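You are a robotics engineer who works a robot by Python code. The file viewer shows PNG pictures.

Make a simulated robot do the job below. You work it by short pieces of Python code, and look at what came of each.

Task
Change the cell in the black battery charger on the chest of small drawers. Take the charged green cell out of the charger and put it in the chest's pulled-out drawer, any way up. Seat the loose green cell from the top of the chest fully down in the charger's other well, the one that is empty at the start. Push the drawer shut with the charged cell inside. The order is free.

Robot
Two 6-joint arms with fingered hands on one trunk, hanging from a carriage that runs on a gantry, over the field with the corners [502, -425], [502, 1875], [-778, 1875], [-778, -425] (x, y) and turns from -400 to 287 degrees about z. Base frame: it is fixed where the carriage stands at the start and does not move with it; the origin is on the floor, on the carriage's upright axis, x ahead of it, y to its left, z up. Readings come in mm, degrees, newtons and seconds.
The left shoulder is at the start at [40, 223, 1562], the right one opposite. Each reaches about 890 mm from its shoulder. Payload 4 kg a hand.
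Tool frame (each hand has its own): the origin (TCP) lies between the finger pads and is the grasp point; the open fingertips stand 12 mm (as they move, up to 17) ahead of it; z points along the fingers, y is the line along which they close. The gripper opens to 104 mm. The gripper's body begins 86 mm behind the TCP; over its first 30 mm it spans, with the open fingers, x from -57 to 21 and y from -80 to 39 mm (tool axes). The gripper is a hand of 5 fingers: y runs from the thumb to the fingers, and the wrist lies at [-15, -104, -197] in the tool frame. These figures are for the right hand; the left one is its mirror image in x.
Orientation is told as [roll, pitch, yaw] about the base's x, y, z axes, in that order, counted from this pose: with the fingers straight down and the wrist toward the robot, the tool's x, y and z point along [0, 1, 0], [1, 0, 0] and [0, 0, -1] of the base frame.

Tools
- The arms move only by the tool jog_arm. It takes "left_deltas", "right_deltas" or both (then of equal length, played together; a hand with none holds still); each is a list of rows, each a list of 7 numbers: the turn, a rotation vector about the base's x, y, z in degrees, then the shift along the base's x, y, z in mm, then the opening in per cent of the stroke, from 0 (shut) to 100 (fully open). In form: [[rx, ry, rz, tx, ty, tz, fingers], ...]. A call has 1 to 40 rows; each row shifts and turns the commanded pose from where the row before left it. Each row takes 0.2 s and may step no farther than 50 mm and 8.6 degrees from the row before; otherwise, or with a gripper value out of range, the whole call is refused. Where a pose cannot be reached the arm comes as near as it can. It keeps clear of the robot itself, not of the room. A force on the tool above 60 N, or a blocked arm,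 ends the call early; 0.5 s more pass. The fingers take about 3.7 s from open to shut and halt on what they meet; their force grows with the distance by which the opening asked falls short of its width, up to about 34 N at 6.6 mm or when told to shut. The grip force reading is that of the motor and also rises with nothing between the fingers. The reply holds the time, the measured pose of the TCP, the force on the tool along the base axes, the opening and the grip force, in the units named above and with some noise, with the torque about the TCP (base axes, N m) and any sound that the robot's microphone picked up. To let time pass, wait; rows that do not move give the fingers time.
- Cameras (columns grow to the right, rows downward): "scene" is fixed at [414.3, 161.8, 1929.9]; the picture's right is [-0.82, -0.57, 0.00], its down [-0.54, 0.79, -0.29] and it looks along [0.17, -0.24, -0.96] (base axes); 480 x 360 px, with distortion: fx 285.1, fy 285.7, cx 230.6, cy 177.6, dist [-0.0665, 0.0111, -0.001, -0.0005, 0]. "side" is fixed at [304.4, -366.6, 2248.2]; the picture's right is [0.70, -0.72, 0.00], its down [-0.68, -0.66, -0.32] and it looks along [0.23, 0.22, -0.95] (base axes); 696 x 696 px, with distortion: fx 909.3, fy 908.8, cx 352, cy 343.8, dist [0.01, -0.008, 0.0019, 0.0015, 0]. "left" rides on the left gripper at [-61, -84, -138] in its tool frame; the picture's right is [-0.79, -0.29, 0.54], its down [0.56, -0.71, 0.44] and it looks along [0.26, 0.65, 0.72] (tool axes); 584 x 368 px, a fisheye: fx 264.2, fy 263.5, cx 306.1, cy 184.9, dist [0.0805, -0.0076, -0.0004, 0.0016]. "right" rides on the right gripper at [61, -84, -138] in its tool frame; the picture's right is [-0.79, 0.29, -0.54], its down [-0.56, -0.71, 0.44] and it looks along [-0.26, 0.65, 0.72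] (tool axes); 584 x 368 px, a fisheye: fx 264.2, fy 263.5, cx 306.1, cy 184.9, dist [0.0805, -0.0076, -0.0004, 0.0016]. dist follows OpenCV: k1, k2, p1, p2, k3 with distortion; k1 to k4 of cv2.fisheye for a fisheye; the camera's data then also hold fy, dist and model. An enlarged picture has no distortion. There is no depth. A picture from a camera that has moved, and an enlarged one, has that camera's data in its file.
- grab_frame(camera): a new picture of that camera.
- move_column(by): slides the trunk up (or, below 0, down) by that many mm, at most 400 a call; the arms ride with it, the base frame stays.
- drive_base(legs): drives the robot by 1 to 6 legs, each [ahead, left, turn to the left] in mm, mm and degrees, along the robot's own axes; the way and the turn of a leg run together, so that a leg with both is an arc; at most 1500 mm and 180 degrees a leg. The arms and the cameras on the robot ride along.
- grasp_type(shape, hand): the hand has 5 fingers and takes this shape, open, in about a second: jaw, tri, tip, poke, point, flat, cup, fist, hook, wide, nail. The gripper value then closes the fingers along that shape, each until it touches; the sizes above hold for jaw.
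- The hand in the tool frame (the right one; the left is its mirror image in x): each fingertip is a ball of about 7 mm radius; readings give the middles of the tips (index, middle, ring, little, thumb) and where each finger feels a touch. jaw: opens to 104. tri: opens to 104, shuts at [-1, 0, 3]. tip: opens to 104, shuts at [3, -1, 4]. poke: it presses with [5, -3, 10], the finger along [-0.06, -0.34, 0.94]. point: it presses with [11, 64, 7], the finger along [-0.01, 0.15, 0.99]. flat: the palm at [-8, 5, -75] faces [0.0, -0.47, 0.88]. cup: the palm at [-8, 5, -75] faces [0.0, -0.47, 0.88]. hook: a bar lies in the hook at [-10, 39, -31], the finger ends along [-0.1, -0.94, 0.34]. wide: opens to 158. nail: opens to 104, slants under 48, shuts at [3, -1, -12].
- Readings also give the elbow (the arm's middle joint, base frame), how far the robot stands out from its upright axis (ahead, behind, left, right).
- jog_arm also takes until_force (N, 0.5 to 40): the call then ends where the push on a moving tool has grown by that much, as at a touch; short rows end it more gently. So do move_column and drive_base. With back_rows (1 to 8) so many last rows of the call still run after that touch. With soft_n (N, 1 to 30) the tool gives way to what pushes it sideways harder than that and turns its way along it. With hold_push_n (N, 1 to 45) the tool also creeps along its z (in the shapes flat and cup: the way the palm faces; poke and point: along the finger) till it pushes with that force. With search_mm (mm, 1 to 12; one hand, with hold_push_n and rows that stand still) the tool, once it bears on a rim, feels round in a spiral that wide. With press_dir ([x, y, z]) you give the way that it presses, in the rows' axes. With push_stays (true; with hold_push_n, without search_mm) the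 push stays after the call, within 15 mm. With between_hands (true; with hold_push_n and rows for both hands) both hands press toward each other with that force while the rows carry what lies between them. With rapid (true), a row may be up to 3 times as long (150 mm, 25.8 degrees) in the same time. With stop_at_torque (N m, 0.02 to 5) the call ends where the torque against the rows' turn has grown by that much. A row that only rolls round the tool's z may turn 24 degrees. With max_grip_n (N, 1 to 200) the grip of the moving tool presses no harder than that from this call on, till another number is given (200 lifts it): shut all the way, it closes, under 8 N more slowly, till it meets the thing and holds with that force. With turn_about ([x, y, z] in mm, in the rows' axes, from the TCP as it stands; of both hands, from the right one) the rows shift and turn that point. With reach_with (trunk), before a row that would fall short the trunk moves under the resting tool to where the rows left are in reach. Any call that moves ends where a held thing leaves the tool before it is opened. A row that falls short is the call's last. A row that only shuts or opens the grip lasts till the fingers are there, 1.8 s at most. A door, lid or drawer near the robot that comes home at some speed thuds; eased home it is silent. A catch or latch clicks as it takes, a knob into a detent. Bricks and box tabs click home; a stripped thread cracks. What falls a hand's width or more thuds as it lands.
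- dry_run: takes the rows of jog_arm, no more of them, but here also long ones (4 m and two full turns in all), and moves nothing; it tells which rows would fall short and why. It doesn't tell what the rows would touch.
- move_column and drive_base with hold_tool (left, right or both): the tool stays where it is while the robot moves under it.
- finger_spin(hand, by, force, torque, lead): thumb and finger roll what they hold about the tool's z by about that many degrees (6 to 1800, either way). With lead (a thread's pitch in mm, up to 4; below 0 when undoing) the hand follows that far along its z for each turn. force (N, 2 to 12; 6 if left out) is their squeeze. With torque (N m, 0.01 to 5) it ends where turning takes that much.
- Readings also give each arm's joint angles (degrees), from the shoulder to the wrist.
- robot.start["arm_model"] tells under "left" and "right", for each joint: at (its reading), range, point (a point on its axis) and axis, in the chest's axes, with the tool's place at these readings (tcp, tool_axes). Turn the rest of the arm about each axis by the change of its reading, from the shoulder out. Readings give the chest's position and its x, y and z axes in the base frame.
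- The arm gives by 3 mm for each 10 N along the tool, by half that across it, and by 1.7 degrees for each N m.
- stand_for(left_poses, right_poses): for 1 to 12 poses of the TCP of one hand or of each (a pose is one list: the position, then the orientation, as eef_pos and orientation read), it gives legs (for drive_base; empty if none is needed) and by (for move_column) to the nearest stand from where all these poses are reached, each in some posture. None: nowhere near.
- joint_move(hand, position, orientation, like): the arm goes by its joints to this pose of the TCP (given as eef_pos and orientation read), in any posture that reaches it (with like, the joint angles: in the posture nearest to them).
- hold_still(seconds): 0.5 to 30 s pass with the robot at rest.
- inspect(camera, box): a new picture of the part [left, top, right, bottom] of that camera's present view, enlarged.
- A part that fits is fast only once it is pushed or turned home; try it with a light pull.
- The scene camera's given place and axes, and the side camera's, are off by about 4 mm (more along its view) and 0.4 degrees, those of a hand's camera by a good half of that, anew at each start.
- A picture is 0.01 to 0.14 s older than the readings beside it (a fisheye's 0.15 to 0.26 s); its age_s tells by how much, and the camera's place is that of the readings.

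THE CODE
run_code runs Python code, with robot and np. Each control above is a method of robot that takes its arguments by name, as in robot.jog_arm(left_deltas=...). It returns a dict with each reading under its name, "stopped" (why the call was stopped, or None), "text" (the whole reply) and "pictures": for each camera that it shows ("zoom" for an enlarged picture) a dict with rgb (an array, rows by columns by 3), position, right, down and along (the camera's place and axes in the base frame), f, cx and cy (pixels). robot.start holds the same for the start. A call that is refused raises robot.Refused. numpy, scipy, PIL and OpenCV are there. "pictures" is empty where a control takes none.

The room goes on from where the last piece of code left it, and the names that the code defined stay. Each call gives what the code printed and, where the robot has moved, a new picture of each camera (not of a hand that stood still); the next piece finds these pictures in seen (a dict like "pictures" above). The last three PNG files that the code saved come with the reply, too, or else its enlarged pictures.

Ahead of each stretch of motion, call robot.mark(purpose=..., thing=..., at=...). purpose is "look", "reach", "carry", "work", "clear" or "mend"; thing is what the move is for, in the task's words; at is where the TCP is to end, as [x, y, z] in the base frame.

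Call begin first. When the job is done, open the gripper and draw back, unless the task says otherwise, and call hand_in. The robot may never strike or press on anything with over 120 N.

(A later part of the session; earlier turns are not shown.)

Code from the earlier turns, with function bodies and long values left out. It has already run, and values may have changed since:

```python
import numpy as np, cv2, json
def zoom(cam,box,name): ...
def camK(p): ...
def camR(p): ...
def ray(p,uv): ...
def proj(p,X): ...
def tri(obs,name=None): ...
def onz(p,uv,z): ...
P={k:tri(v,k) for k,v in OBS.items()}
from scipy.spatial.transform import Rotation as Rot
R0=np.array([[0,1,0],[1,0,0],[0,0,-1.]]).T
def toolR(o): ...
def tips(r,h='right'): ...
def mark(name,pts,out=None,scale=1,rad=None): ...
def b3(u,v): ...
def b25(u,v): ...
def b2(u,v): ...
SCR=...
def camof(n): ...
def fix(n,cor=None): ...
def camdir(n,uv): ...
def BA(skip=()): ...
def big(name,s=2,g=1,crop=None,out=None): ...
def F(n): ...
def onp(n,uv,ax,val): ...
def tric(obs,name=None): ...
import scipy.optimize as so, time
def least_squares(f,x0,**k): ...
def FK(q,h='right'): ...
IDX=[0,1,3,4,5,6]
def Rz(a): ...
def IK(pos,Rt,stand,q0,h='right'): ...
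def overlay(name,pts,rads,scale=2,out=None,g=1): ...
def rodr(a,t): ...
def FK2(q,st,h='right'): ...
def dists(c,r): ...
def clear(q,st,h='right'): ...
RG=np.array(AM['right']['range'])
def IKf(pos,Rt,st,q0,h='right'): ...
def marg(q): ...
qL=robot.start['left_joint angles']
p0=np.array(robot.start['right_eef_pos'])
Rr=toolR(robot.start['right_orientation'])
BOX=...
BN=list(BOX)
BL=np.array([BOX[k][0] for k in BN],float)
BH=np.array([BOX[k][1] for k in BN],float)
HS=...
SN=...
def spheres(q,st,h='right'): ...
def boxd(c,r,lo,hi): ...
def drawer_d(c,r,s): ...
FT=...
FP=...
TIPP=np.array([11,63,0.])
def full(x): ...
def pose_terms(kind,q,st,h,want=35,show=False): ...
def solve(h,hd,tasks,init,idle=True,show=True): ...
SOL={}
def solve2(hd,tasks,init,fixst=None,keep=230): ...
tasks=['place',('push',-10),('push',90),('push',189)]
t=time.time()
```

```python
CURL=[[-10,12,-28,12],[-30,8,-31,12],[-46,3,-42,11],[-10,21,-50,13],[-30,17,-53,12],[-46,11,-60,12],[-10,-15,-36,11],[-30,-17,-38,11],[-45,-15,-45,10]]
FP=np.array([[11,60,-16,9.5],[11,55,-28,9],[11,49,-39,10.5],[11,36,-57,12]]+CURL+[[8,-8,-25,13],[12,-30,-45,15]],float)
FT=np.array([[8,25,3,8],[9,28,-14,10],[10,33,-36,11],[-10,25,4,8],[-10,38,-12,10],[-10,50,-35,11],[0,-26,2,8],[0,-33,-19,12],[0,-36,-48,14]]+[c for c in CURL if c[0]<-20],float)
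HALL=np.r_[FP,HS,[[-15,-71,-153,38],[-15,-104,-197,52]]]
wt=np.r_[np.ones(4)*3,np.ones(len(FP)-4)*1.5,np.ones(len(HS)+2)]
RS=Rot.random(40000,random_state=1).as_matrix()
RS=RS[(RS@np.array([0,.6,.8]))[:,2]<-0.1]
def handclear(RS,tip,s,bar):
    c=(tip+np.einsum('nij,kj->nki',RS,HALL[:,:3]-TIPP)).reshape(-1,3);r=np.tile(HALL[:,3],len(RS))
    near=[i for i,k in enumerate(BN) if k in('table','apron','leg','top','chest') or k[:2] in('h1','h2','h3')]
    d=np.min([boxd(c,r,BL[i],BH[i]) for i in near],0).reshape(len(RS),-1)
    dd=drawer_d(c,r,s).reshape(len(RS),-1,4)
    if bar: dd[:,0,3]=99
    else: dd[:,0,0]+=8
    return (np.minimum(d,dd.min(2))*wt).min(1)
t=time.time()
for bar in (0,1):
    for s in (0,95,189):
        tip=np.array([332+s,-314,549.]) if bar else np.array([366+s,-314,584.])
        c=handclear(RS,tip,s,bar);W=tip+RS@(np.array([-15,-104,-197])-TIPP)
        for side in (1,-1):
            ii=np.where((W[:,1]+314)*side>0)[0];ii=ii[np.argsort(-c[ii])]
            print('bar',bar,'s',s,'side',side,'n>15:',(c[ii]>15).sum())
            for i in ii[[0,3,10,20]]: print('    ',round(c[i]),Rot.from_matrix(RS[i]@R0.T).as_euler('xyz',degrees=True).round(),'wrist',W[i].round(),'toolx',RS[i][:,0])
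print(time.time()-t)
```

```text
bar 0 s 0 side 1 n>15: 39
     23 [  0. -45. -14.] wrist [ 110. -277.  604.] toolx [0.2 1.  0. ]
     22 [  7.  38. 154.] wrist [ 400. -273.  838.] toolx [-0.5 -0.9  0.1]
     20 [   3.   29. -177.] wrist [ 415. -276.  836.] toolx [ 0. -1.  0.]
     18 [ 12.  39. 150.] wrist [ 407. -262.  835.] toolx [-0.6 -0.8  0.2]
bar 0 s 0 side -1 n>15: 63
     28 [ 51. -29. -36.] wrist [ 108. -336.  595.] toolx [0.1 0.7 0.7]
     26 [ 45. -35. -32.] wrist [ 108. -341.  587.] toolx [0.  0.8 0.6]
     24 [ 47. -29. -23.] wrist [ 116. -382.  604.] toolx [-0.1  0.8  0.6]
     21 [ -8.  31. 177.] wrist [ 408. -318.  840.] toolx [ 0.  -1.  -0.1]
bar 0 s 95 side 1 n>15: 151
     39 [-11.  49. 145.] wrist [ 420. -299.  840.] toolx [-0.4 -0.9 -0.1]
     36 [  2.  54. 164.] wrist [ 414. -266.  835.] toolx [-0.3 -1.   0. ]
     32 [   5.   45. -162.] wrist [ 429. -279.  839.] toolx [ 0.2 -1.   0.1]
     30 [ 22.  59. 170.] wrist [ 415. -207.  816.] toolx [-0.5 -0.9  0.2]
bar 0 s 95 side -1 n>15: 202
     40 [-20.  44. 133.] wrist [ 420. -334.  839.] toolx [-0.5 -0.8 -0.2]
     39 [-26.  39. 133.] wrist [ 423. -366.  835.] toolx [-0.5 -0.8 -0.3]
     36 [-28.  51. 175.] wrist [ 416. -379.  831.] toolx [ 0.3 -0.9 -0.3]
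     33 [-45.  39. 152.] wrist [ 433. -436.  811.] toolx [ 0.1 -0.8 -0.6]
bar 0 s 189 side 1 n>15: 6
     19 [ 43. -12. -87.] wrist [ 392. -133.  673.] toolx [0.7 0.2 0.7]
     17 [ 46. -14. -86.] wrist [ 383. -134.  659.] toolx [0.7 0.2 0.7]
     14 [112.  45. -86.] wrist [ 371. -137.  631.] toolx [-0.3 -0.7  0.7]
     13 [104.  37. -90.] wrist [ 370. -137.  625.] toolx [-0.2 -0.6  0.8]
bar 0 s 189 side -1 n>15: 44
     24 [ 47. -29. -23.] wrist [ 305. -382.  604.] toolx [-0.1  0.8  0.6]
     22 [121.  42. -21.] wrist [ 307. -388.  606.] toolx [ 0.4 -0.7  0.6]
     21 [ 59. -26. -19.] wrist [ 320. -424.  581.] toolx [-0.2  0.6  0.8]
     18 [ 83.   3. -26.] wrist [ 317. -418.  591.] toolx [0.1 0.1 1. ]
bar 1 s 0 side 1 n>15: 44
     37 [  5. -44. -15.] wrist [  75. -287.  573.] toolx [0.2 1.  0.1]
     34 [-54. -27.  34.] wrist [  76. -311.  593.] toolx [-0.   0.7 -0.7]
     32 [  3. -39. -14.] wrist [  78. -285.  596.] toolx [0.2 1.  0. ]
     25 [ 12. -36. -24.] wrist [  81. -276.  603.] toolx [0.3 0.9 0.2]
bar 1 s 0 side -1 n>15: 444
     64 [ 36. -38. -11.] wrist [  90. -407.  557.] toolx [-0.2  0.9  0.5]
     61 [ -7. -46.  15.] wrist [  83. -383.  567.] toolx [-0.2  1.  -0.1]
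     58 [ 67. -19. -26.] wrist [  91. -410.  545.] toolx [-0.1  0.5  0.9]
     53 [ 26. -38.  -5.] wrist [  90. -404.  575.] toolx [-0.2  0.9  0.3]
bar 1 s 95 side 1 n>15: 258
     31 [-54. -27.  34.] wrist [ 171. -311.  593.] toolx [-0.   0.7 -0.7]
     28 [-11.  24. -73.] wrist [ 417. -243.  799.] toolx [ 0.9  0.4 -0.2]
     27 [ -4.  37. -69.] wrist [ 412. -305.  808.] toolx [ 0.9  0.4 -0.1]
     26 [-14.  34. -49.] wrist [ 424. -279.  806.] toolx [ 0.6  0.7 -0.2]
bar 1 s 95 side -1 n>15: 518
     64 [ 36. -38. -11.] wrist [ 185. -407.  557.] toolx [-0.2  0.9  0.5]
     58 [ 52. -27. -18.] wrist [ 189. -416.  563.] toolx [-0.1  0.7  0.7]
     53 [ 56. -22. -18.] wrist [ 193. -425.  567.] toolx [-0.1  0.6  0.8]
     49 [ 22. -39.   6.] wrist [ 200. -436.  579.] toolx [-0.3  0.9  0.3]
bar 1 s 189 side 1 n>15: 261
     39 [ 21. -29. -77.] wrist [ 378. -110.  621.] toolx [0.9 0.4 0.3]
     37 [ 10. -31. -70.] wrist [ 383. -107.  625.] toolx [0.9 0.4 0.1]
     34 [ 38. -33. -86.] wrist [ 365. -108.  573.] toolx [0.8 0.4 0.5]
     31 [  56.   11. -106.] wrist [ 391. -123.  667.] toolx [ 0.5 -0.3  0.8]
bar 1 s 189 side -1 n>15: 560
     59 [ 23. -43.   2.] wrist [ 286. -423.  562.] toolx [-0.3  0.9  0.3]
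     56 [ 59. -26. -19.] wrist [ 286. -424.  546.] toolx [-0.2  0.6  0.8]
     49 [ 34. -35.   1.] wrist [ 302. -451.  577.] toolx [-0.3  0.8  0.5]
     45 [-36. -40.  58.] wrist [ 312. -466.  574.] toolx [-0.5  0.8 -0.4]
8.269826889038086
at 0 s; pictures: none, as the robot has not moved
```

```python
def pose_terms(kind,q,st,h,want=32,show=False):
    m=np.array([-1,1,1] if h=='left' else [1,1,1]);p,R,c,r=spheres(q,st,h);res=[];t=p
    if kind=='place':
        f=FT;s=0;res+=[(p[2]-571)*3,*(R[:2,2]*500),max(0,abs(p[0]-465)-40),max(0,abs(p[1]+314)-30)]
    elif kind[0]=='push':
        f=FP;s=kind[1];t=p+R@(TIPP*m);res+=[(t[0]-366-s)*3,max(0,abs(t[2]-582)-10)*3,max(0,abs(t[1]+314)-55)*3]
    elif kind[0]=='bar':
        f=FP;s=kind[1];t=p+R@(TIPP*m);res+=[(t[0]-332-s)*3,(t[2]-549)*3,max(0,abs(t[1]+314)-15)*3]
    else:
        f=FT;s=0;res+=[*((p-kind[1])*3),*(R[:2,2]*500)]
    fc=(f[:,:3]*m)@R.T+p;dd=drawer_d(fc,f[:,3],s)
    if f is FP: dd[:4]+=np.array([12,11,10,6])[:,None]
    d0=dists(fc,f[:,3])
    if f is FP: d0[:4,BN.index('chest')]+=np.array([12,11,10,6])+5
    D=dists(c,r);Df=np.c_[d0-5,dd];Dd=drawer_d(c,r,s)
    if show:
        i,j=np.unravel_index(D.argmin(),D.shape);a,b=np.unravel_index(Df.argmin(),Df.shape)
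        print('   ',kind,t.round(),Rot.from_matrix(R@R0.T).as_euler('xyz',degrees=True).round(),q.round(),round(D.min()),SN[i],BN[j],'fing',round(Df.min()),a,(BN+['df','dl','dr','dh'])[b],round(Dd.min()),'w',c[10].round())
    jm=np.minimum(q-RG[:,0],RG[:,1]-q)[IDX]
    return np.r_[res,np.maximum(0,want-D.min(1))*.5,np.maximum(0,12-Df.min(1)),np.maximum(0,20-Dd.min(1))*.5,np.maximum(0,10-jm),max(0,25-q[3]),max(0,q[5]+20)]
def run(h,hd,tasks,init,keep=200):
    def f(x):
        st=(x[0]*5,x[1]*5,hd,x[2]*5);r=[pose_terms(k,full(x[3+6*i:9+6*i]),st,h) for i,k in enumerate(tasks)]
        r.append([max(0,-415-st[1]),max(0,keep-np.hypot(st[0]-304,st[1]+367)),max(0,keep-np.hypot(st[0]-414,st[1]-162)),max(0,st[0]-490)])
        for i in range(len(tasks)-1): r.append((x[3+6*i:9+6*i]-x[9+6*i:15+6*i])*.08)
        return np.concatenate(r)
    s=so.least_squares(f,init,max_nfev=30);return s.cost,h,hd,tasks,s.x
def showsol(a):
    cost,h,hd,tasks,x=a;st=(x[0]*5,x[1]*5,hd,x[2]*5);oh='left' if h=='right' else 'right'
    print(h,np.round(st),'cost',round(cost),'idle',clear(robot.start[oh+'_joint angles'],st,oh))
    for i,k in enumerate(tasks): pose_terms(k,full(x[3+6*i:9+6*i]),st,h,show=True)
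ALL=[];t=time.time()
for h,hd,b,yaw,qi in [('right',25,(120,-250),90,[-6,-8,0,60,30,-50,-90]),('right',-50,(230,200),-70,[10,-10,0,40,-50,-30,60]),('left',-100,(200,150),-90,[0,5,0,50,-30,-25,50])]:
  for kind in ('push','bar'):
    st=(b[0],b[1],hd,1290)
    q,e=IKf(np.array([445,-314,571.]),toolR((0,0,yaw)),st,qi,h)
    for roll in (-50,50):
        x0=np.r_[b[0]/5,b[1]/5,258,np.tile(q[IDX],4)];x0[14]+=roll/2;x0[20]+=roll;x0[26]+=roll
        ALL.append(run(h,hd,['place',(kind,-10),(kind,90),(kind,189)],x0))
    showsol(min(ALL[-2:],key=lambda a:a[0]))
print(time.time()-t)
```

```text
right [ 163. -208.   25. 1350.] cost 144 idle (114, 'thumb', 'iron3')
    place [ 438. -321.  571.] [ 0.  0. 87.] [-17.   7.   0.  71.  56. -47. -97.] 27 cam apron fing 7 5 dl 22 w [ 448. -426.  769.]
    ('push', -10) [ 356. -297.  592.] [  9.  11. 115.] [-19.   2.   0.  80.  29. -71. -98.] 29 cam table fing 8 0 df 52 w [ 462. -388.  811.]
    ('push', 90) [ 456. -314.  593.] [19. 21. 37.] [-26.   7.   0.  85.  32. -47. -19.] 30 cam table fing 6 0 df 43 w [ 434. -440.  819.]
    ('push', 189) [ 555. -335.  572.] [ 55.  39. -31.] [-21.   9.   0.  68.  76. -18.  29.] 21 h2 h32 fing 10 13 h22 40 w [ 404. -451.  749.]
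right [  94. -141.   25. 1338.] cost 1328 idle (102, 'thumb', 'iron3')
    place [ 438. -321.  571.] [-0. -0. 86.] [ -12.   17.    0.   65.   68.  -51. -100.] 25 cam apron fing 7 5 dl 22 w [ 446. -426.  768.]
    ('bar', -10) [ 323. -305.  553.] [-22.  15. 173.] [ -15.    8.    0.   71.   37.  -72. -173.] 17 k3 apron fing -13 4 df 20 w [ 428. -367.  783.]
    ('bar', 90) [ 421. -329.  550.] [-30.  25. 126.] [ -22.   16.    0.   75.   53.  -40. -146.] 13 fa4 table fing 3 5 df 39 w [ 402. -436.  787.]
    ('bar', 189) [ 521. -329.  549.] [-26.   0.  70.] [ -12.   21.    0.   54.  105.  -22. -137.] 10 k3 h22 fing 13 12 h32 43 w [ 403. -464.  738.]
right [ 138.  277.  -50. 1125.] cost 444 idle (-71, 'elbow', 'iron2')
    place [ 467. -306.  571.] [ -0.  -0. -64.] [ 36. -15.   0.  33. -39. -40.  43.] 25 cam h11 fing 8 5 dr 22 w [ 408. -218.  768.]
    ('push', -10) [ 355. -369.  592.] [-54.   2. -67.] [ 33. -16.   0.  24. -83. -69.  46.] 21 thumb leg fing 0 0 df 19 w [ 425. -162.  733.]
    ('push', 90) [ 455. -369.  593.] [-52.  -0. -35.] [ 26. -14.   0.  38. -88. -39.  30.] 30 rim table fing 6 0 df 24 w [ 396. -160.  735.]
    ('push', 189) [ 554. -293.  573.] [ -5. -21. -47.] [ 25. -14.   0.  32. -99. -13.  87.] 20 k2 h22 fing 13 3 h22 43 w [ 392. -134.  700.]
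right [ 217.  179.  -50. 1229.] cost 433 idle (-77, 'h1', 'wall')
    place [ 466. -305.  571.] [ -0.  -0. -64.] [ 14. -16.   0.  44. -50. -31.  50.] 26 cam h11 fing 9 5 dr 22 w [ 407. -218.  768.]
    ('bar', -10) [ 322. -315.  550.] [-42.  40. -93.] [ 34. -12.   0.  19. -34. -81.  39.] 8 h3 apron fing -3 3 df 4 w [ 436. -298.  783.]
    ('bar', 90) [ 422. -329.  549.] [-26.   1. -62.] [  8. -17.   0.  43. -78. -43.  58.] 31 w1 table fing 9 0 dh 22 w [ 399. -156.  742.]
    ('bar', 189) [ 521. -329.  549.] [ 12.  -1. -70.] [ 14. -15.   0.  36. -62. -19.  77.] 27 k1 h22 fing 16 0 dh 61 w [ 400. -192.  734.]
left [ 113.   44. -100. 1337.] cost 140 idle (68, 'k2', 'sew')
    place [ 426. -306.  572.] [   0.    0. -103.] [-14.  12.   0.  64.  37. -16. -28.] 23 w1 h11 fing 6 5 dr 23 w [ 463. -208.  769.]
    ('push', -10) [ 356. -361.  592.] [   1.    3. -124.] [-13.  14.   0.  72.  45. -32. -51.] 30 rim table fing 10 0 df 52 w [ 462. -243.  799.]
    ('push', 90) [ 456. -306.  592.] [  16.   31. -123.] [-16.  14.   0.  78.   4. -51. -29.] 28 rim table fing 12 6 h22 61 w [ 454. -255.  847.]
    ('push', 189) [ 554. -267.  592.] [-163.   76.  -30.] [ -11.    8.    0.   28. -115.  -51.  -17.] 26 k1 h12 fing 9 4 h22 65 w [ 371. -124.  708.]
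left [ 235.   72. -100. 1308.] cost 1608 idle (96, 'k2', 'sew')
    place [ 433. -307.  571.] [  0.   0. -95.] [-13.  -2.   0.  66. -15. -17.  16.] 21 rim h11 fing 6 5 dr 22 w [ 457. -204.  769.]
    ('bar', -10) [ 328. -322.  553.] [  10.    6. -157.] [ -5.   0.   0.  69.  32. -43. -81.] 25 rim h21 fing -12 4 df 14 w [ 459. -259.  769.]
    ('bar', 90) [ 422. -299.  553.] [  -0.   36. -112.] [ -4.  -1.   0.  70.  -1. -65. -11.] 21 w2 table fing -7 5 df 23 w [ 454. -289.  810.]
    ('bar', 189) [ 521. -325.  549.] [-40.  80.  81.] [ -7.  -2.   0.  45. -89. -33. -66.] 19 cam h11 fing 11 14 h22 52 w [ 394. -198.  737.]
24.34032368659973
at 0 s; pictures: none, as the robot has not moved
```

```python
print('rack',onp('right',b25(1181,830),0,407),onp('right',b25(1178,910),0,407),onp('right',b25(1197,860),0,397));tric({'right':b25(1222,868),'scene':b3(1170,133)},'spool')
for st0 in [(163,-208,25),(140,-170,20),(120,-190,10),(170,-150,30)]:
  for z in (1561,1450,1350):
    st=(*st0,z);print(st)
    for nm,p,ys in [('loose',(641,-455,947),(-20,0,20)),('well',(711,-149,975),(0,20,40))]:
        for y in ys:
            q,e=IKf(np.array(p,float),toolR((0,0,y)),st,[0,20,0,90,0,-60,0]);print('   ',nm,y,q.round(),round(e),clear(q,st),FK2(q,st)[2][3].round())
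```

```text
rack [ 407.  -781.1 1080.7] [  407.  -1068.5   942. ] [ 397.  -827.5 1071.7]
spool [ 370.5 -759.  1120.8] [2.0, 2.0]
(163, -208, 25, 1561)
    loose -20 [-21.  14.   0.  92. -21. -49.  64.] 0 (43, 'k1', 'radio') [ 247. -507. 1238.]
    loose 0 [-24.  19.   0.  94.  -7. -39.  42.] 0 (41, 'k2', 'radio') [ 248. -540. 1251.]
    loose 20 [-25.  25.   0.  96.  16. -34.  13.] 0 (33, 'k3', 'radio') [ 262. -571. 1266.]
    well 0 [  8. -16.   0.  70. -40. -48.  42.] 0 (118, 'thumb', 'top') [ 322. -276. 1237.]
    well 20 [  7. -13.   0.  76. -20. -47.  11.] 0 (115, 'k3', 'wall') [ 324. -294. 1232.]
    well 40 [  8.  -9.   0.  79.   2. -51. -17.] 0 (105, 'k3', 'wall') [ 341. -314. 1228.]
(163, -208, 25, 1450)
    loose -20 [-26.  21.   0. 116. -12. -68.  61.] 0 (43, 'k1', 'radio') [ 246. -554. 1148.]
    loose 0 [-31.  31.   0. 117.  -1. -55.  49.] 0 (0, 'elbow', 'rack') [ 254. -608. 1182.]
    loose 20 [-35.  42.   0. 117.  14. -43.  34.] 0 (-45, 'elbow', 'rack') [ 278. -653. 1223.]
    well 0 [  8. -21.   0.  91. -38. -65.  27.] 0 (118, 'thumb', 'top') [ 307. -248. 1137.]
    well 20 [  7. -17.   0.  96. -20. -66.   3.] 0 (115, 'k3', 'wall') [ 315. -270. 1128.]
    well 40 [  8. -11.   0.  99.  -1. -72. -17.] 0 (105, 'k3', 'wall') [ 336. -298. 1121.]
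(163, -208, 25, 1350)
    loose -20 [-27.  35.   0. 133.  -3. -85.  67.] 0 (-5, 'elbow', 'rack') [ 285. -615. 1085.]
    loose 0 [-49.  71.   0. 133.   1. -59.  90.] 2 (-104, 'elbow', 'rack') [ 373. -716. 1254.]
    loose 20 [-54.  78.   0. 133.  13. -33.  67.] 110 (-78, 'elbow', 'rack') [ 399. -715. 1283.]
    well 0 [ 13. -23.   0. 103. -40. -79.  17.] 31 (113, 'k2', 'wall') [ 330. -228. 1049.]
    well 20 [ 13. -21.   0. 108. -23. -83.  -2.] 0 (115, 'k3', 'wall') [ 333. -237. 1045.]
    well 40 [ 14. -14.   0. 110.  -4. -89. -17.] 0 (105, 'k3', 'wall') [ 359. -269. 1034.]
(140, -170, 20, 1561)
    loose -20 [-14.  16.   0.  87. -15. -47.  55.] 0 (43, 'k1', 'radio') [ 238. -472. 1233.]
    loose 0 [-16.  21.   0.  89.   2. -39.  31.] 0 (41, 'k2', 'radio') [ 238. -502. 1244.]
    loose 20 [-17.  27.   0.  90.  27. -36.   0.] 0 (33, 'k3', 'radio') [ 251. -532. 1258.]
    well 0 [ 11. -15.   0.  66. -36. -46.  36.] 0 (118, 'thumb', 'top') [ 314. -251. 1241.]
    well 20 [ 11. -12.   0.  72. -15. -46.   5.] 0 (115, 'k3', 'wall') [ 317. -269. 1236.]
    well 40 [ 12.  -7.   0.  74.   6. -52. -23.] 0 (105, 'k3', 'wall') [ 336. -289. 1234.]
(140, -170, 20, 1450)
    loose -20 [-19.  24.   0. 110.  -7. -66.  54.] 0 (43, 'k1', 'radio') [ 234. -520. 1141.]
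    loose 0 [-23.  32.   0. 112.   7. -55.  39.] 0 (40, 'elbow', 'rack') [ 236. -568. 1171.]
    loose 20 [-26.  41.   0. 111.  25. -45.  20.] 0 (-1, 'elbow', 'rack') [ 252. -609. 1204.]
    well 0 [ 11. -20.   0.  88. -33. -64.  23.] 0 (118, 'thumb', 'top') [ 301. -226. 1138.]
    well 20 [ 11. -15.   0.  93. -15. -66.  -1.] 0 (115, 'k3', 'wall') [ 310. -249. 1130.]
    well 40 [ 13. -10.   0.  94.   3. -72. -21.] 0 (105, 'k3', 'wall') [ 331. -277. 1125.]
(140, -170, 20, 1350)
    loose -20 [-19.  36.   0. 127.   2. -82.  60.] 0 (32, 'elbow', 'rack') [ 264. -578. 1078.]
    loose 0 [-31.  56.   0. 127.  14. -61.  61.] 0 (-52, 'elbow', 'rack') [ 283. -660. 1172.]
    loose 20 [-46.  80.   0. 124.  19. -32.  62.] 42 (-84, 'elbow', 'rack') [ 349. -692. 1286.]
    well 0 [ 16. -23.   0. 100. -35. -79.  14.] 8 (117, 'thumb', 'top') [ 319. -199. 1055.]
    well 20 [ 16. -19.   0. 104. -17. -83.  -5.] 0 (115, 'k3', 'wall') [ 331. -221. 1046.]
    well 40 [ 18. -12.   0. 106.   1. -89. -20.] 0 (105, 'k3', 'wall') [ 355. -255. 1039.]
(120, -190, 10, 1561)
    loose -20 [ -0.   4.   0.  77. -20. -46.  41.] 0 (43, 'k1', 'radio') [ 232. -422. 1218.]
    loose 0 [ -1.   9.   0.  81.   1. -43.  12.] 0 (41, 'k2', 'radio') [ 230. -449. 1220.]
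    loose 20 [ -0.  14.   0.  82.  24. -46. -17.] 0 (33, 'k3', 'radio') [ 241. -479. 1227.]
    well 0 [ 23. -22.   0.  45. -46. -39.  41.] 0 (118, 'thumb', 'top') [ 326. -251. 1278.]
    well 20 [ 22. -20.   0.  52. -21. -39.   4.] 0 (115, 'k3', 'wall') [ 327. -262. 1273.]
    well 40 [ 25. -16.   0.  54.   2. -46. -28.] 0 (105, 'k3', 'wall') [ 345. -279. 1274.]
(120, -190, 10, 1450)
    loose -20 [ -1.   5.   0. 100. -14. -67.  34.] 0 (43, 'k1', 'radio') [ 225. -431. 1107.]
    loose 0 [ -3.  12.   0. 103.   4. -64.  14.] 0 (41, 'k2', 'radio') [ 221. -472. 1112.]
    loose 20 [ -3.  19.   0. 104.  23. -63.  -6.] 0 (33, 'k3', 'radio') [ 230. -513. 1124.]
    well 0 [ 20. -23.   0.  71. -40. -58.  23.] 61 (108, 'thumb', 'top') [ 307. -247. 1162.]
    well 20 [ 20. -23.   0.  76. -21. -60.  -5.] 23 (110, 'k3', 'wall') [ 309. -247. 1162.]
    well 40 [ 22. -20.   0.  77.  -3. -67. -27.] 0 (105, 'k3', 'wall') [ 326. -258. 1163.]
(120, -190, 10, 1350)
    loose -20 [  3.   7.   0. 115. -11. -85.  29.] 0 (43, 'k1', 'radio') [ 252. -436. 1010.]
    loose 0 [  0.  16.   0. 118.   7. -81.  17.] 0 (41, 'k2', 'radio') [ 245. -492. 1020.]
    loose 20 [ -1.  26.   0. 118.  27. -77.   3.] 0 (33, 'k3', 'radio') [ 249. -549. 1041.]
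    well 0 [ 23. -23.   0.  85. -41. -72.  13.] 115 (103, 'k2', 'wall') [ 324. -244. 1070.]
    well 20 [ 24. -23.   0.  88. -24. -76.  -9.] 71 (102, 'k3', 'wall') [ 328. -243. 1072.]
    well 40 [ 26. -23.   0.  89.  -6. -82. -27.] 12 (102, 'k3', 'wall') [ 340. -241. 1080.]
(170, -150, 30, 1561)
    loose -20 [-33.  27.   0.  93. -17. -44.  79.] 0 (43, 'k1', 'radio') [ 272. -527. 1285.]
    loose 0 [-36.  32.   0.  92.  -9. -29.  62.] 0 (41, 'k2', 'radio') [ 278. -553. 1306.]
    loose 20 [-38.  37.   0.  93.  14. -20.  30.] 0 (33, 'k3', 'radio') [ 295. -574. 1324.]
    well 0 [ -1.  -7.   0.  83. -30. -52.  40.] 0 (118, 'thumb', 'top') [ 317. -274. 1219.]
    well 20 [ -2.  -3.   0.  88. -11. -50.  13.] 0 (115, 'k3', 'wall') [ 322. -300. 1216.]
    well 40 [ -2.   3.   0.  91.  10. -53. -13.] 0 (105, 'k3', 'wall') [ 342. -327. 1217.]
(170, -150, 30, 1450)
    loose -20 [-47.  47.   0. 116.  -8. -58.  92.] 0 (-7, 'elbow', 'rack') [ 310. -615. 1266.]
    loose 0 [-57.  60.   0. 113. -15. -39.  98.] 0 (-38, 'elbow', 'rack') [ 355. -646. 1333.]
    loose 20 [-66.  84.   0. 101. -59. -23. 150.] 41 (0, 'k3', 'radio') [ 472. -629. 1409.]
    well 0 [  0. -10.   0. 104. -27. -71.  29.] 0 (118, 'thumb', 'top') [ 313. -256. 1111.]
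    well 20 [ -1.  -4.   0. 108. -10. -70.   9.] 0 (115, 'k3', 'wall') [ 324. -292. 1106.]
    well 40 [ -1.   4.   0. 110.   9. -72.  -9.] 0 (105, 'k3', 'wall') [ 348. -331. 1106.]
(170, -150, 30, 1350)
    loose -20 [-64.  79.   0. 136.   1. -61. 120.] 109 (-20, 'elbow', 'rack') [ 443. -639. 1293.]
    loose 0 [-61.  67.   0. 138.   8. -37.  77.] 225 (-41, 'elbow', 'rack') [ 384. -649. 1257.]
    loose 20 [-66.  81.   0. 134.   3. -18.  69.] 255 (-10, 'elbow', 'rack') [ 454. -636. 1300.]
    well 0 [  7. -13.   0. 116. -29. -88.  20.] 0 (118, 'thumb', 'top') [ 338. -223. 1020.]
    well 20 [  5.  -5.   0. 121. -10. -89.   5.] 0 (115, 'k3', 'wall') [ 355. -266. 1012.]
    well 40 [  5.   5.   0. 123.  10. -91.  -5.] 0 (105, 'k3', 'wall') [ 383. -319. 1011.]
at 0 s; pictures: none, as the robot has not moved
```

```python
BOX['rack']=([-200,-790,1080],[415,-725,1700]);BOX['wall2']=([-900,-900,0],[900,-780,2500])
BN=list(BOX);BL=np.array([BOX[k][0] for k in BN],float);BH=np.array([BOX[k][1] for k in BN],float)
def runfix(st0,tasks,init,wq=.08,wc=.3):
    h='right'
    def f(x):
        st=(*st0,x[0]*5);Q=[full(x[1+6*i:7+6*i]) for i in range(len(tasks))]
        r=[pose_terms(k,q,st,h) for q,k in zip(Q,tasks)]
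        T=[]
        for q,k in zip(Q,tasks):
            if k!='place': p,R,_,_=FK2(q,st);T.append(p+R@TIPP)
        for i in range(len(T)-1): r.append((T[i+1]-T[i])[1:]*wc)
        for i in range(len(tasks)-1): r.append((Q[i]-Q[i+1])*(wq if tasks[i]!='place' else .02))
        return np.concatenate(r)
    s=so.least_squares(f,init,max_nfev=40);return s.cost,h,st0[2],tasks,np.r_[st0[0]/5,st0[1]/5,s.x]
base=min(ALL[:2],key=lambda a:a[0])
t=time.time();FS={}
for st0 in [(163,-208,25),(170,-190,28),(190,-190,30)]:
    FS[st0]=runfix(st0,base[3],base[4][2:]);showsol(FS[st0])
x0=base[4][2:].copy();x0[12]=10;x0[18]=20
showsol(runfix((170,-190,28),base[3],x0,wq=.2))
print(time.time()-t)
```

```text
right [ 163. -208.   25. 1346.] cost 141 idle (111, 'thumb', 'iron3')
    place [ 439. -321.  571.] [ 0. -0. 87.] [-18.   7.   0.  72.  56. -47. -96.] 27 cam apron fing 7 5 dl 22 w [ 448. -426.  768.]
    ('push', -10) [ 356. -329.  592.] [  4.  14. 124.] [ -23.    3.    0.   84.   27.  -70. -107.] 31 cam table fing 10 0 df 54 w [ 454. -404.  821.]
    ('push', 90) [ 456. -329.  592.] [14. 20. 49.] [-26.   8.   0.  85.  31. -50. -31.] 30 cam table fing 7 0 df 49 w [ 448. -448.  824.]
    ('push', 189) [ 555. -332.  581.] [ 58.  38. -26.] [-22.  11.   0.  69.  87. -19.  18.] 21 h2 h32 fing 10 13 h22 43 w [ 402. -459.  748.]
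right [ 170. -190.   28. 1327.] cost 131 idle (92, 'thumb', 'iron3')
    place [ 438. -321.  571.] [ 0. -0. 88.] [-24.  10.   0.  79.  58. -47. -93.] 29 cam apron fing 6 5 dl 22 w [ 451. -426.  768.]
    ('push', -10) [ 356. -327.  592.] [  3.  14. 125.] [ -29.    6.    0.   92.   30.  -70. -106.] 31 cam table fing 10 0 df 55 w [ 451. -400.  823.]
    ('push', 90) [ 456. -327.  592.] [13. 16. 57.] [-32.  14.   0.  90.  41. -47. -40.] 29 cam table fing 7 0 df 49 w [ 454. -457.  817.]
    ('push', 189) [ 555. -329.  581.] [ 61.  38. -23.] [-27.  16.   0.  73. 102. -19.  10.] 20 h2 h32 fing 11 13 h22 41 w [ 402. -464.  741.]
right [ 190. -190.   30. 1328.] cost 292 idle (93, 'thumb', 'iron3')
    place [ 425. -321.  571.] [-0.  0. 97.] [ -28.    9.    0.   81.   58.  -50. -100.] 30 rim h20 fing 6 5 dl 22 w [ 454. -423.  769.]
    ('push', -10) [ 356. -261.  593.] [36. 39. 60.] [-29.   1.   0.  90.  28. -75. -17.] 29 cam table fing 2 0 df 44 w [ 456. -364.  810.]
    ('push', 90) [ 455. -260.  592.] [25. 18. 34.] [-34.   5.   0.  91.  38. -42. -14.] 30 cam table fing 6 0 df 32 w [ 429. -409.  804.]
    ('push', 189) [ 554. -259.  572.] [ 69.  49. -27.] [-26.   8.   0.  72. 106. -17.  17.] 8 k1 h22 fing 9 13 h22 38 w [ 399. -397.  728.]
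right [ 170. -190.   28. 1323.] cost 278 idle (88, 'thumb', 'iron3')
    place [ 438. -321.  571.] [ 0. -0. 89.] [-25.  10.   0.  81.  58. -48. -93.] 30 k3 h22 fing 6 5 dl 22 w [ 451. -426.  769.]
    ('push', -10) [ 356. -329.  593.] [  8.   6. 113.] [-29.  13.   0.  88.  47. -68. -98.] 26 cam table fing 8 0 df 51 w [ 460. -443.  802.]
    ('push', 90) [ 455. -328.  592.] [34.  8. 40.] [-30.  22.   0.  77.  86. -42. -50.] 27 cam table fing 5 0 df 29 w [ 430. -521.  764.]
    ('push', 189) [ 555. -325.  577.] [ 59.  28. -14.] [-25.  18.   0.  66. 120. -24. -20.] 19 h2 h32 fing 11 0 chest 37 w [ 402. -475.  725.]
12.151852369308472
at 0 s; pictures: none, as the robot has not moved
```

```python
from scipy.spatial.transform import Slerp
from scipy.interpolate import PchipInterpolator
last=robot.start
def pose(r=None):
    r=r or last; return np.array(r['right_eef_pos'],float),toolR(r['right_orientation'])
def stand(r=None):
    r=r or last; c=r['chest position']; return (c[0],c[1],r['robot x, y, heading'][2],c[2])
def rows_for(wps,grip,v=35,w=7,start=None,nmin=3):
    p,R=start or pose();Ps=[p];Rs=[R]
    for a,o in wps:
        Ps.append(np.array(a,float));Rs.append(Rs[-1] if o is None else (o if np.ndim(o)==2 else toolR(o)))
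    Ps=np.array(Ps);RR=Rot.from_matrix(np.array(Rs))
    d=[max(np.linalg.norm(Ps[i+1]-Ps[i])/v,np.degrees((RR[i+1]*RR[i].inv()).magnitude())/w,1e-3) for i in range(len(wps))]
    u=np.r_[0,np.cumsum(d)];n=max(nmin,int(np.ceil(u[-1]))+2)
    sp=np.minimum(1,np.minimum(np.arange(n)+.8,n-np.arange(n)-.2)/2.5);s=np.r_[0,np.cumsum(sp)]/sp.sum()*u[-1];s=np.clip(s,0,u[-1])
    PP=PchipInterpolator(u,Ps)(s);Q=Slerp(u,RR)(s)
    return [[*map(float,np.degrees((Q[i+1]*Q[i].inv()).as_rotvec())),*map(float,PP[i+1]-PP[i]),float(grip)] for i in range(n)]
def check(rows,st=None,f=None,s=0,start=None,q=None,verbose=False):
    p,R=start or pose();st=st or stand();q=np.array(last['right_joint angles']) if q is None else q;worst=(999,);wf=999;f=FT if f is None else f
    for i,r in enumerate(rows):
        p=p+r[3:6];R=Rot.from_rotvec(np.radians(r[:3])).as_matrix()@R
        q,e=IKf(p,R,st,q);c=clear(q,st);fc=f[:,:3]@R.T+p;df=min(dists(fc,f[:,3]).min(),drawer_d(fc,f[:,3],s).min())
        if e>1 or verbose: print(i,p.round(),q.round(),round(e,1),c,round(df))
        worst=min(worst,c+(i,));wf=min(wf,df)
    print(len(rows),'rows; worst',worst,'fingers',round(wf),'end',p.round(1),q.round());return q
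def rep(r):
    global last; last=r
    print('stopped',r['stopped'],'t',r['time_s'],'pos',r['right_eef_pos'],r['right_orientation'],'F',r['right_wrist_force'],'w',r['right_grip_width'],'gf',r['right_finger_force'],'q',r['right_joint angles'],'stand',stand(r))
    for k in r:
        if k not in robot.start: print('  ',k,r[k])
    return r
def jog(rows,**k): return rep(robot.jog_arm(right_deltas=rows,**k))
ST=(170,-190,28,1561)
hover=np.array([625,-452,1035.]);loc=Rz(-28)@(hover-[170,-190,0])
rows=rows_for([(loc,(0,0,5-28))],55)
q=check(rows);print(robot.dry_run(right_deltas=rows)['text'])
th=np.radians(28);M=np.array([[np.sin(th),-(1-np.cos(th))],[1-np.cos(th),np.sin(th)]])/th;leg=np.linalg.solve(M,[171,-189]);print(leg)
for a in np.linspace(.01,1,6):
    t_=th*a;b=np.array([[np.sin(t_),-(1-np.cos(t_))],[1-np.cos(t_),np.sin(t_)]])/th@leg;st=(*b,28*a,1561);print(np.round(st),clear(q,st),clear(qL,st,'left'),FK2(q,st)[0],FK2(qL,st,'left')[0])
```

```text
7 rows; worst (111, 'fa0', 'sew', 6) fingers 220 end [ 278.7 -444.9 1035. ] [-42.  38.   0. 114.  -4. -43.  58.]
every row is in reach
right fingertips at the last pose, as now bent (base frame): [[336.0, -457.0, 1032.0], [329.0, -477.0, 1031.0], [321.0, -496.0, 1035.0], [308.0, -517.0, 1053.0], [224.0, -421.0, 1033.0]]
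[ 121.4 -227. ]
[   1.   -2.    0. 1561.] (111, 'fa0', 'sew') (243, 'k2', 'wall') [ 282.7 -446.5 1034.9] [ 591.3  425.2 1156.6]
[  28.  -46.    6. 1561.] (138, 'fa0', 'sew') (262, 'k2', 'wall') [ 350.7 -460.8 1034.9] [ 573.6  436.6 1156.6]
[  58.  -87.   11. 1561.] (128, 'elbow', 'rack') (282, 'k1', 'wall') [ 419.8 -468.5 1034.9] [ 554.9  446.2 1156.6]
[  92. -124.   17. 1561.] (90, 'elbow', 'rack') (301, 'k1', 'wall') [ 489.3 -469.5 1034.9] [ 535.4  454.  1156.6]
[ 130. -159.   22. 1561.] (59, 'elbow', 'rack') (321, 'k1', 'wall') [ 558.5 -463.7 1034.9] [ 515.2  459.9 1156.6]
[ 171. -189.   28. 1561.] (36, 'elbow', 'rack') (326, 'thumb', 'iron3') [ 626.9 -451.3 1034.9] [ 494.5  463.8 1156.6]
at 0 s; pictures: scene, side
```

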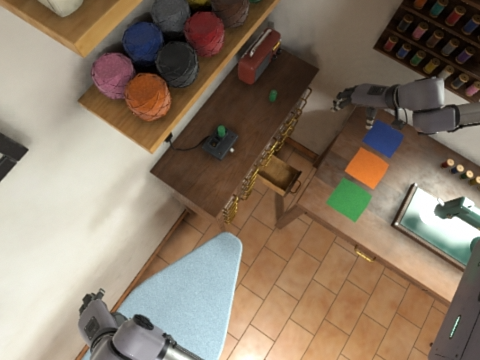

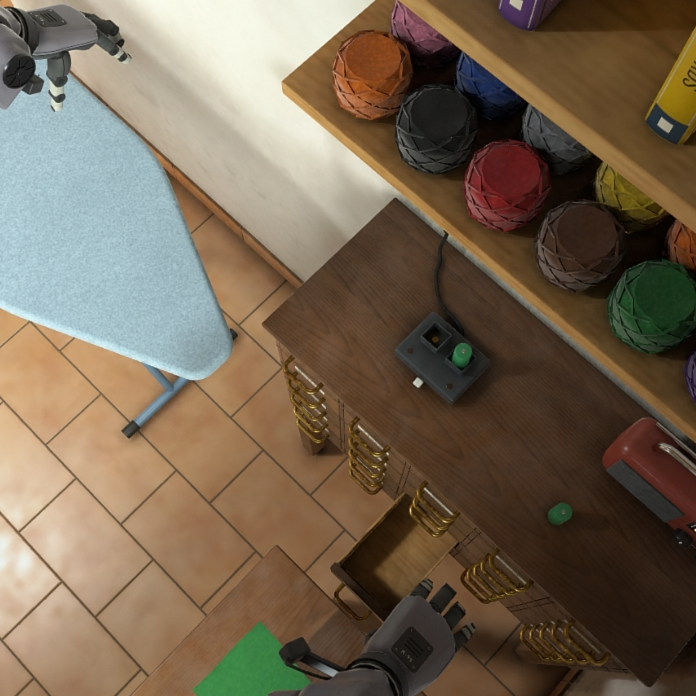

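```python
hover=np.array([634,-452,1008.]);loc=Rz(-28)@(hover-[170,-190,0])
rows=rows_for([(loc,(0,0,-5-28))],52)
q=check(rows);print(clear(q,ST))
robot.mark(purpose='reach',thing='loose green cell',at=[641,-455,947])
rep(robot.grasp_type(shape='tri',hand='right'))
r=jog(rows);print(r['right_fingertips'],r['stands out'],r['right_elbow'],FK2(r['right_joint angles'],stand())[2][3])
R_A=r
if r['stopped'] is None:
    r=rep(robot.drive_base(legs=[[float(leg[0]),float(leg[1]),28]]));print(r['text'])
```

```text
7 rows; worst (78, 'fa0', 'sew', 6) fingers 193 end [ 286.7 -449.2 1008. ] [-35.  29.   0. 109.  -9. -47.  60.]
(48, 'k2', 'radio')
stopped None t 0.9 pos [354.1, -393.6, 1157.4] [0.0, 0.0, 0.0] F [-0.2, -0.2, 0.3] w 103.9 gf 0.3 q [-40.2, 64.1, 0.0, 131.1, 15.6, -47.9, 52.9] stand (-0.6, 0.7, -0.0, 1561.1)
stopped None t 2.8 pos [286.6, -448.5, 1007.7] [0.2, -0.2, -32.9] F [0.6, -0.2, 0.1] w 52.6 gf 0.1 q [-35.4, 28.4, 0.0, 108.4, -9.4, -46.9, 60.2] stand (-0.6, 0.8, -0.0, 1561.1)
   right joints allow a turn about the tool's z of [110.0, -170.0]
[[8.2, 34.0, 4.5], [-9.3, 33.8, 3.7], [-25.9, -5.6, -55.2], [-40.9, -9.9, -62.0], [0.4, -34.9, 2.1]] [668.0, 181.0, 487.0, 513.0] [-113.2, -385.3, 1301.7] [-111.3 -385.9 1296.8]
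stopped None t 4.8 pos [634.6, -455.1, 1007.1] [0.1, -0.2, -5.2] F [-0.2, 1.1, 0.4] w 52.7 gf 0.0 q [-35.4, 28.4, 0.0, 108.4, -9.4, -47.0, 60.1] stand (173.1, -189.0, 27.6, 1562.0)
time_s: 4.8
left_eef_pos: [499.1, 460.1, 1157.4]
left_orientation: [0.1, 0.0, 27.6]
left_wrist_force: [0.1, 0.3, 0.0]
left_ft_torque: [0.01, 0.0, 0.02]
left_grip_width: 103.9
left_finger_force: 0.0
left_shape: jaw
left_fingertips: [[-10.9, 58.2, 4.3], [9.8, 59.2, 3.8], [31.4, 59.2, 0.5], [54.8, 55.2, -17.9], [-0.8, -58.7, 2.0]]
left_joint angles: [22.3, 23.1, 0.0, 86.6, 23.5, -72.1, -1.3]
left_elbow: [171.3, 215.5, 1280.9]
right_eef_pos: [634.6, -455.1, 1007.1]
right_orientation: [0.1, -0.2, -5.2]
right_wrist_force: [-0.2, 1.1, 0.4]
right_ft_torque: [0.03, 0.0, 0.0]
right_grip_width: 52.7
right_finger_force: 0.0
right_shape: tri
right_fingertips: [[8.2, 34.0, 4.5], [-9.3, 33.8, 3.7], [-25.9, -5.6, -55.2], [-40.9, -9.9, -62.0], [0.4, -34.9, 2.1]]
right_joint angles: [-35.4, 28.4, 0.0, 108.4, -9.4, -47.0, 60.1]
right_elbow: [255.9, -584.9, 1299.7]
trunk travel left (down, up): [-735.0, 65.0]
robot x, y, heading: [175.2, -189.3, 27.6]
stands out: [668.0, 181.0, 488.0, 513.0]
chest position: [173.1, -189.0, 1562.0]
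chest axes: [[0.8862, 0.4633, 0.0], [-0.4633, 0.8862, 0.0001], [0.0, -0.0001, 1.0]]
at 5 s; pictures: scene, right, left, side
```

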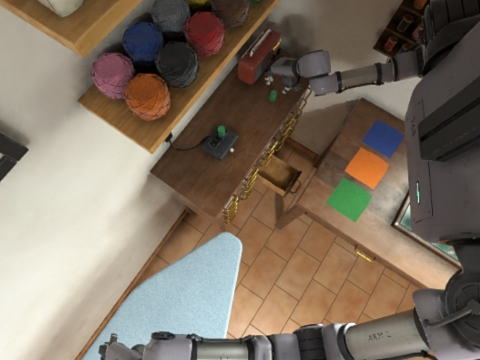

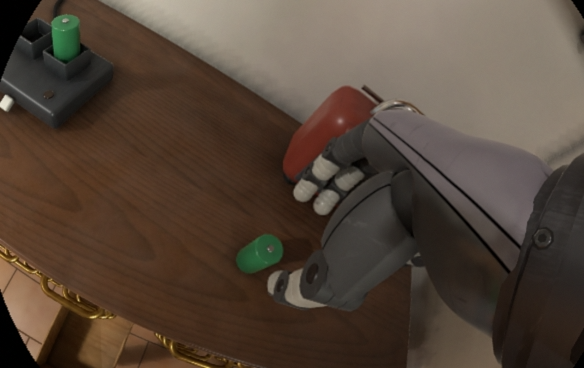

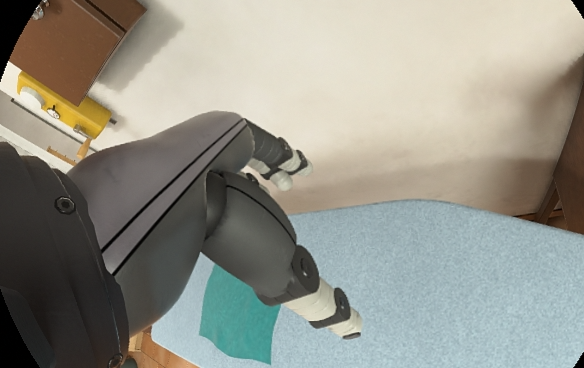

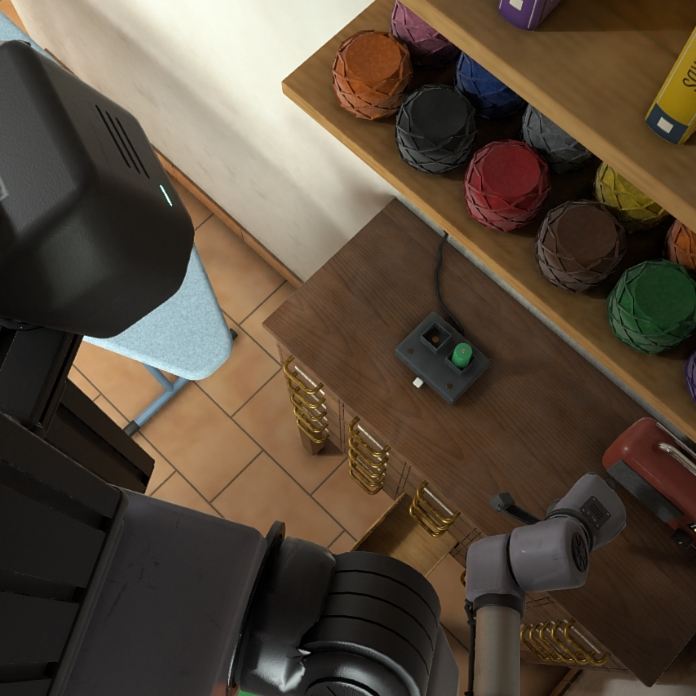

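```python
R_B=last
zoom('right',[220,170,340,310],'r2_cell');zoom('right',[0,5,120,130],'r2_ch');zoom('side',[530,445,650,565],'s2_rh')
overlay('r2_cell',[P['nub2'],*tips(last)[[0,1,4]]],[3,7,7,7],2)
overlay('r2_ch',[P[k] for k in ['nub','led2','white','e_bl','e_fl','e_fr','e_br','f_fl','f_fr','f_br']],0,2)
```

```text
r2_cell (584, 584, 3) {'position': array([ 555.2, -386.4, 1145.1]), 'right': array([ 0.2, -0.8,  0.5]), 'down': array([-0.8, -0.5, -0.4]), 'along': array([ 0.6, -0.3, -0.7]), 'f': 1011.5, 'cx': 402.8, 'cy': 58.6, 'age_s': 0.222}
r2_ch (584, 584, 3) {'position': array([ 555.2, -386.4, 1145.1]), 'right': array([ 0.2, -0.8,  0.5]), 'down': array([-0.8, -0.5, -0.4]), 'along': array([ 0.6, -0.3, -0.7]), 'f': 307.0, 'cx': 658.2, 'cy': 658.2, 'age_s': 0.222}
s2_rh (696, 696, 3) {'position': array([ 304.4, -366.6, 2248.2]), 'right': array([ 0.7, -0.7,  0. ]), 'down': array([-0.7, -0.7, -0.3]), 'along': array([ 0.2,  0.2, -0.9]), 'f': 5279.9, 'cx': -1029.7, 'cy': -585.3, 'age_s': 0.024}
at 5 s; pictures: s2_rh.png, r2_cell_m.png, r2_ch_m.png
```

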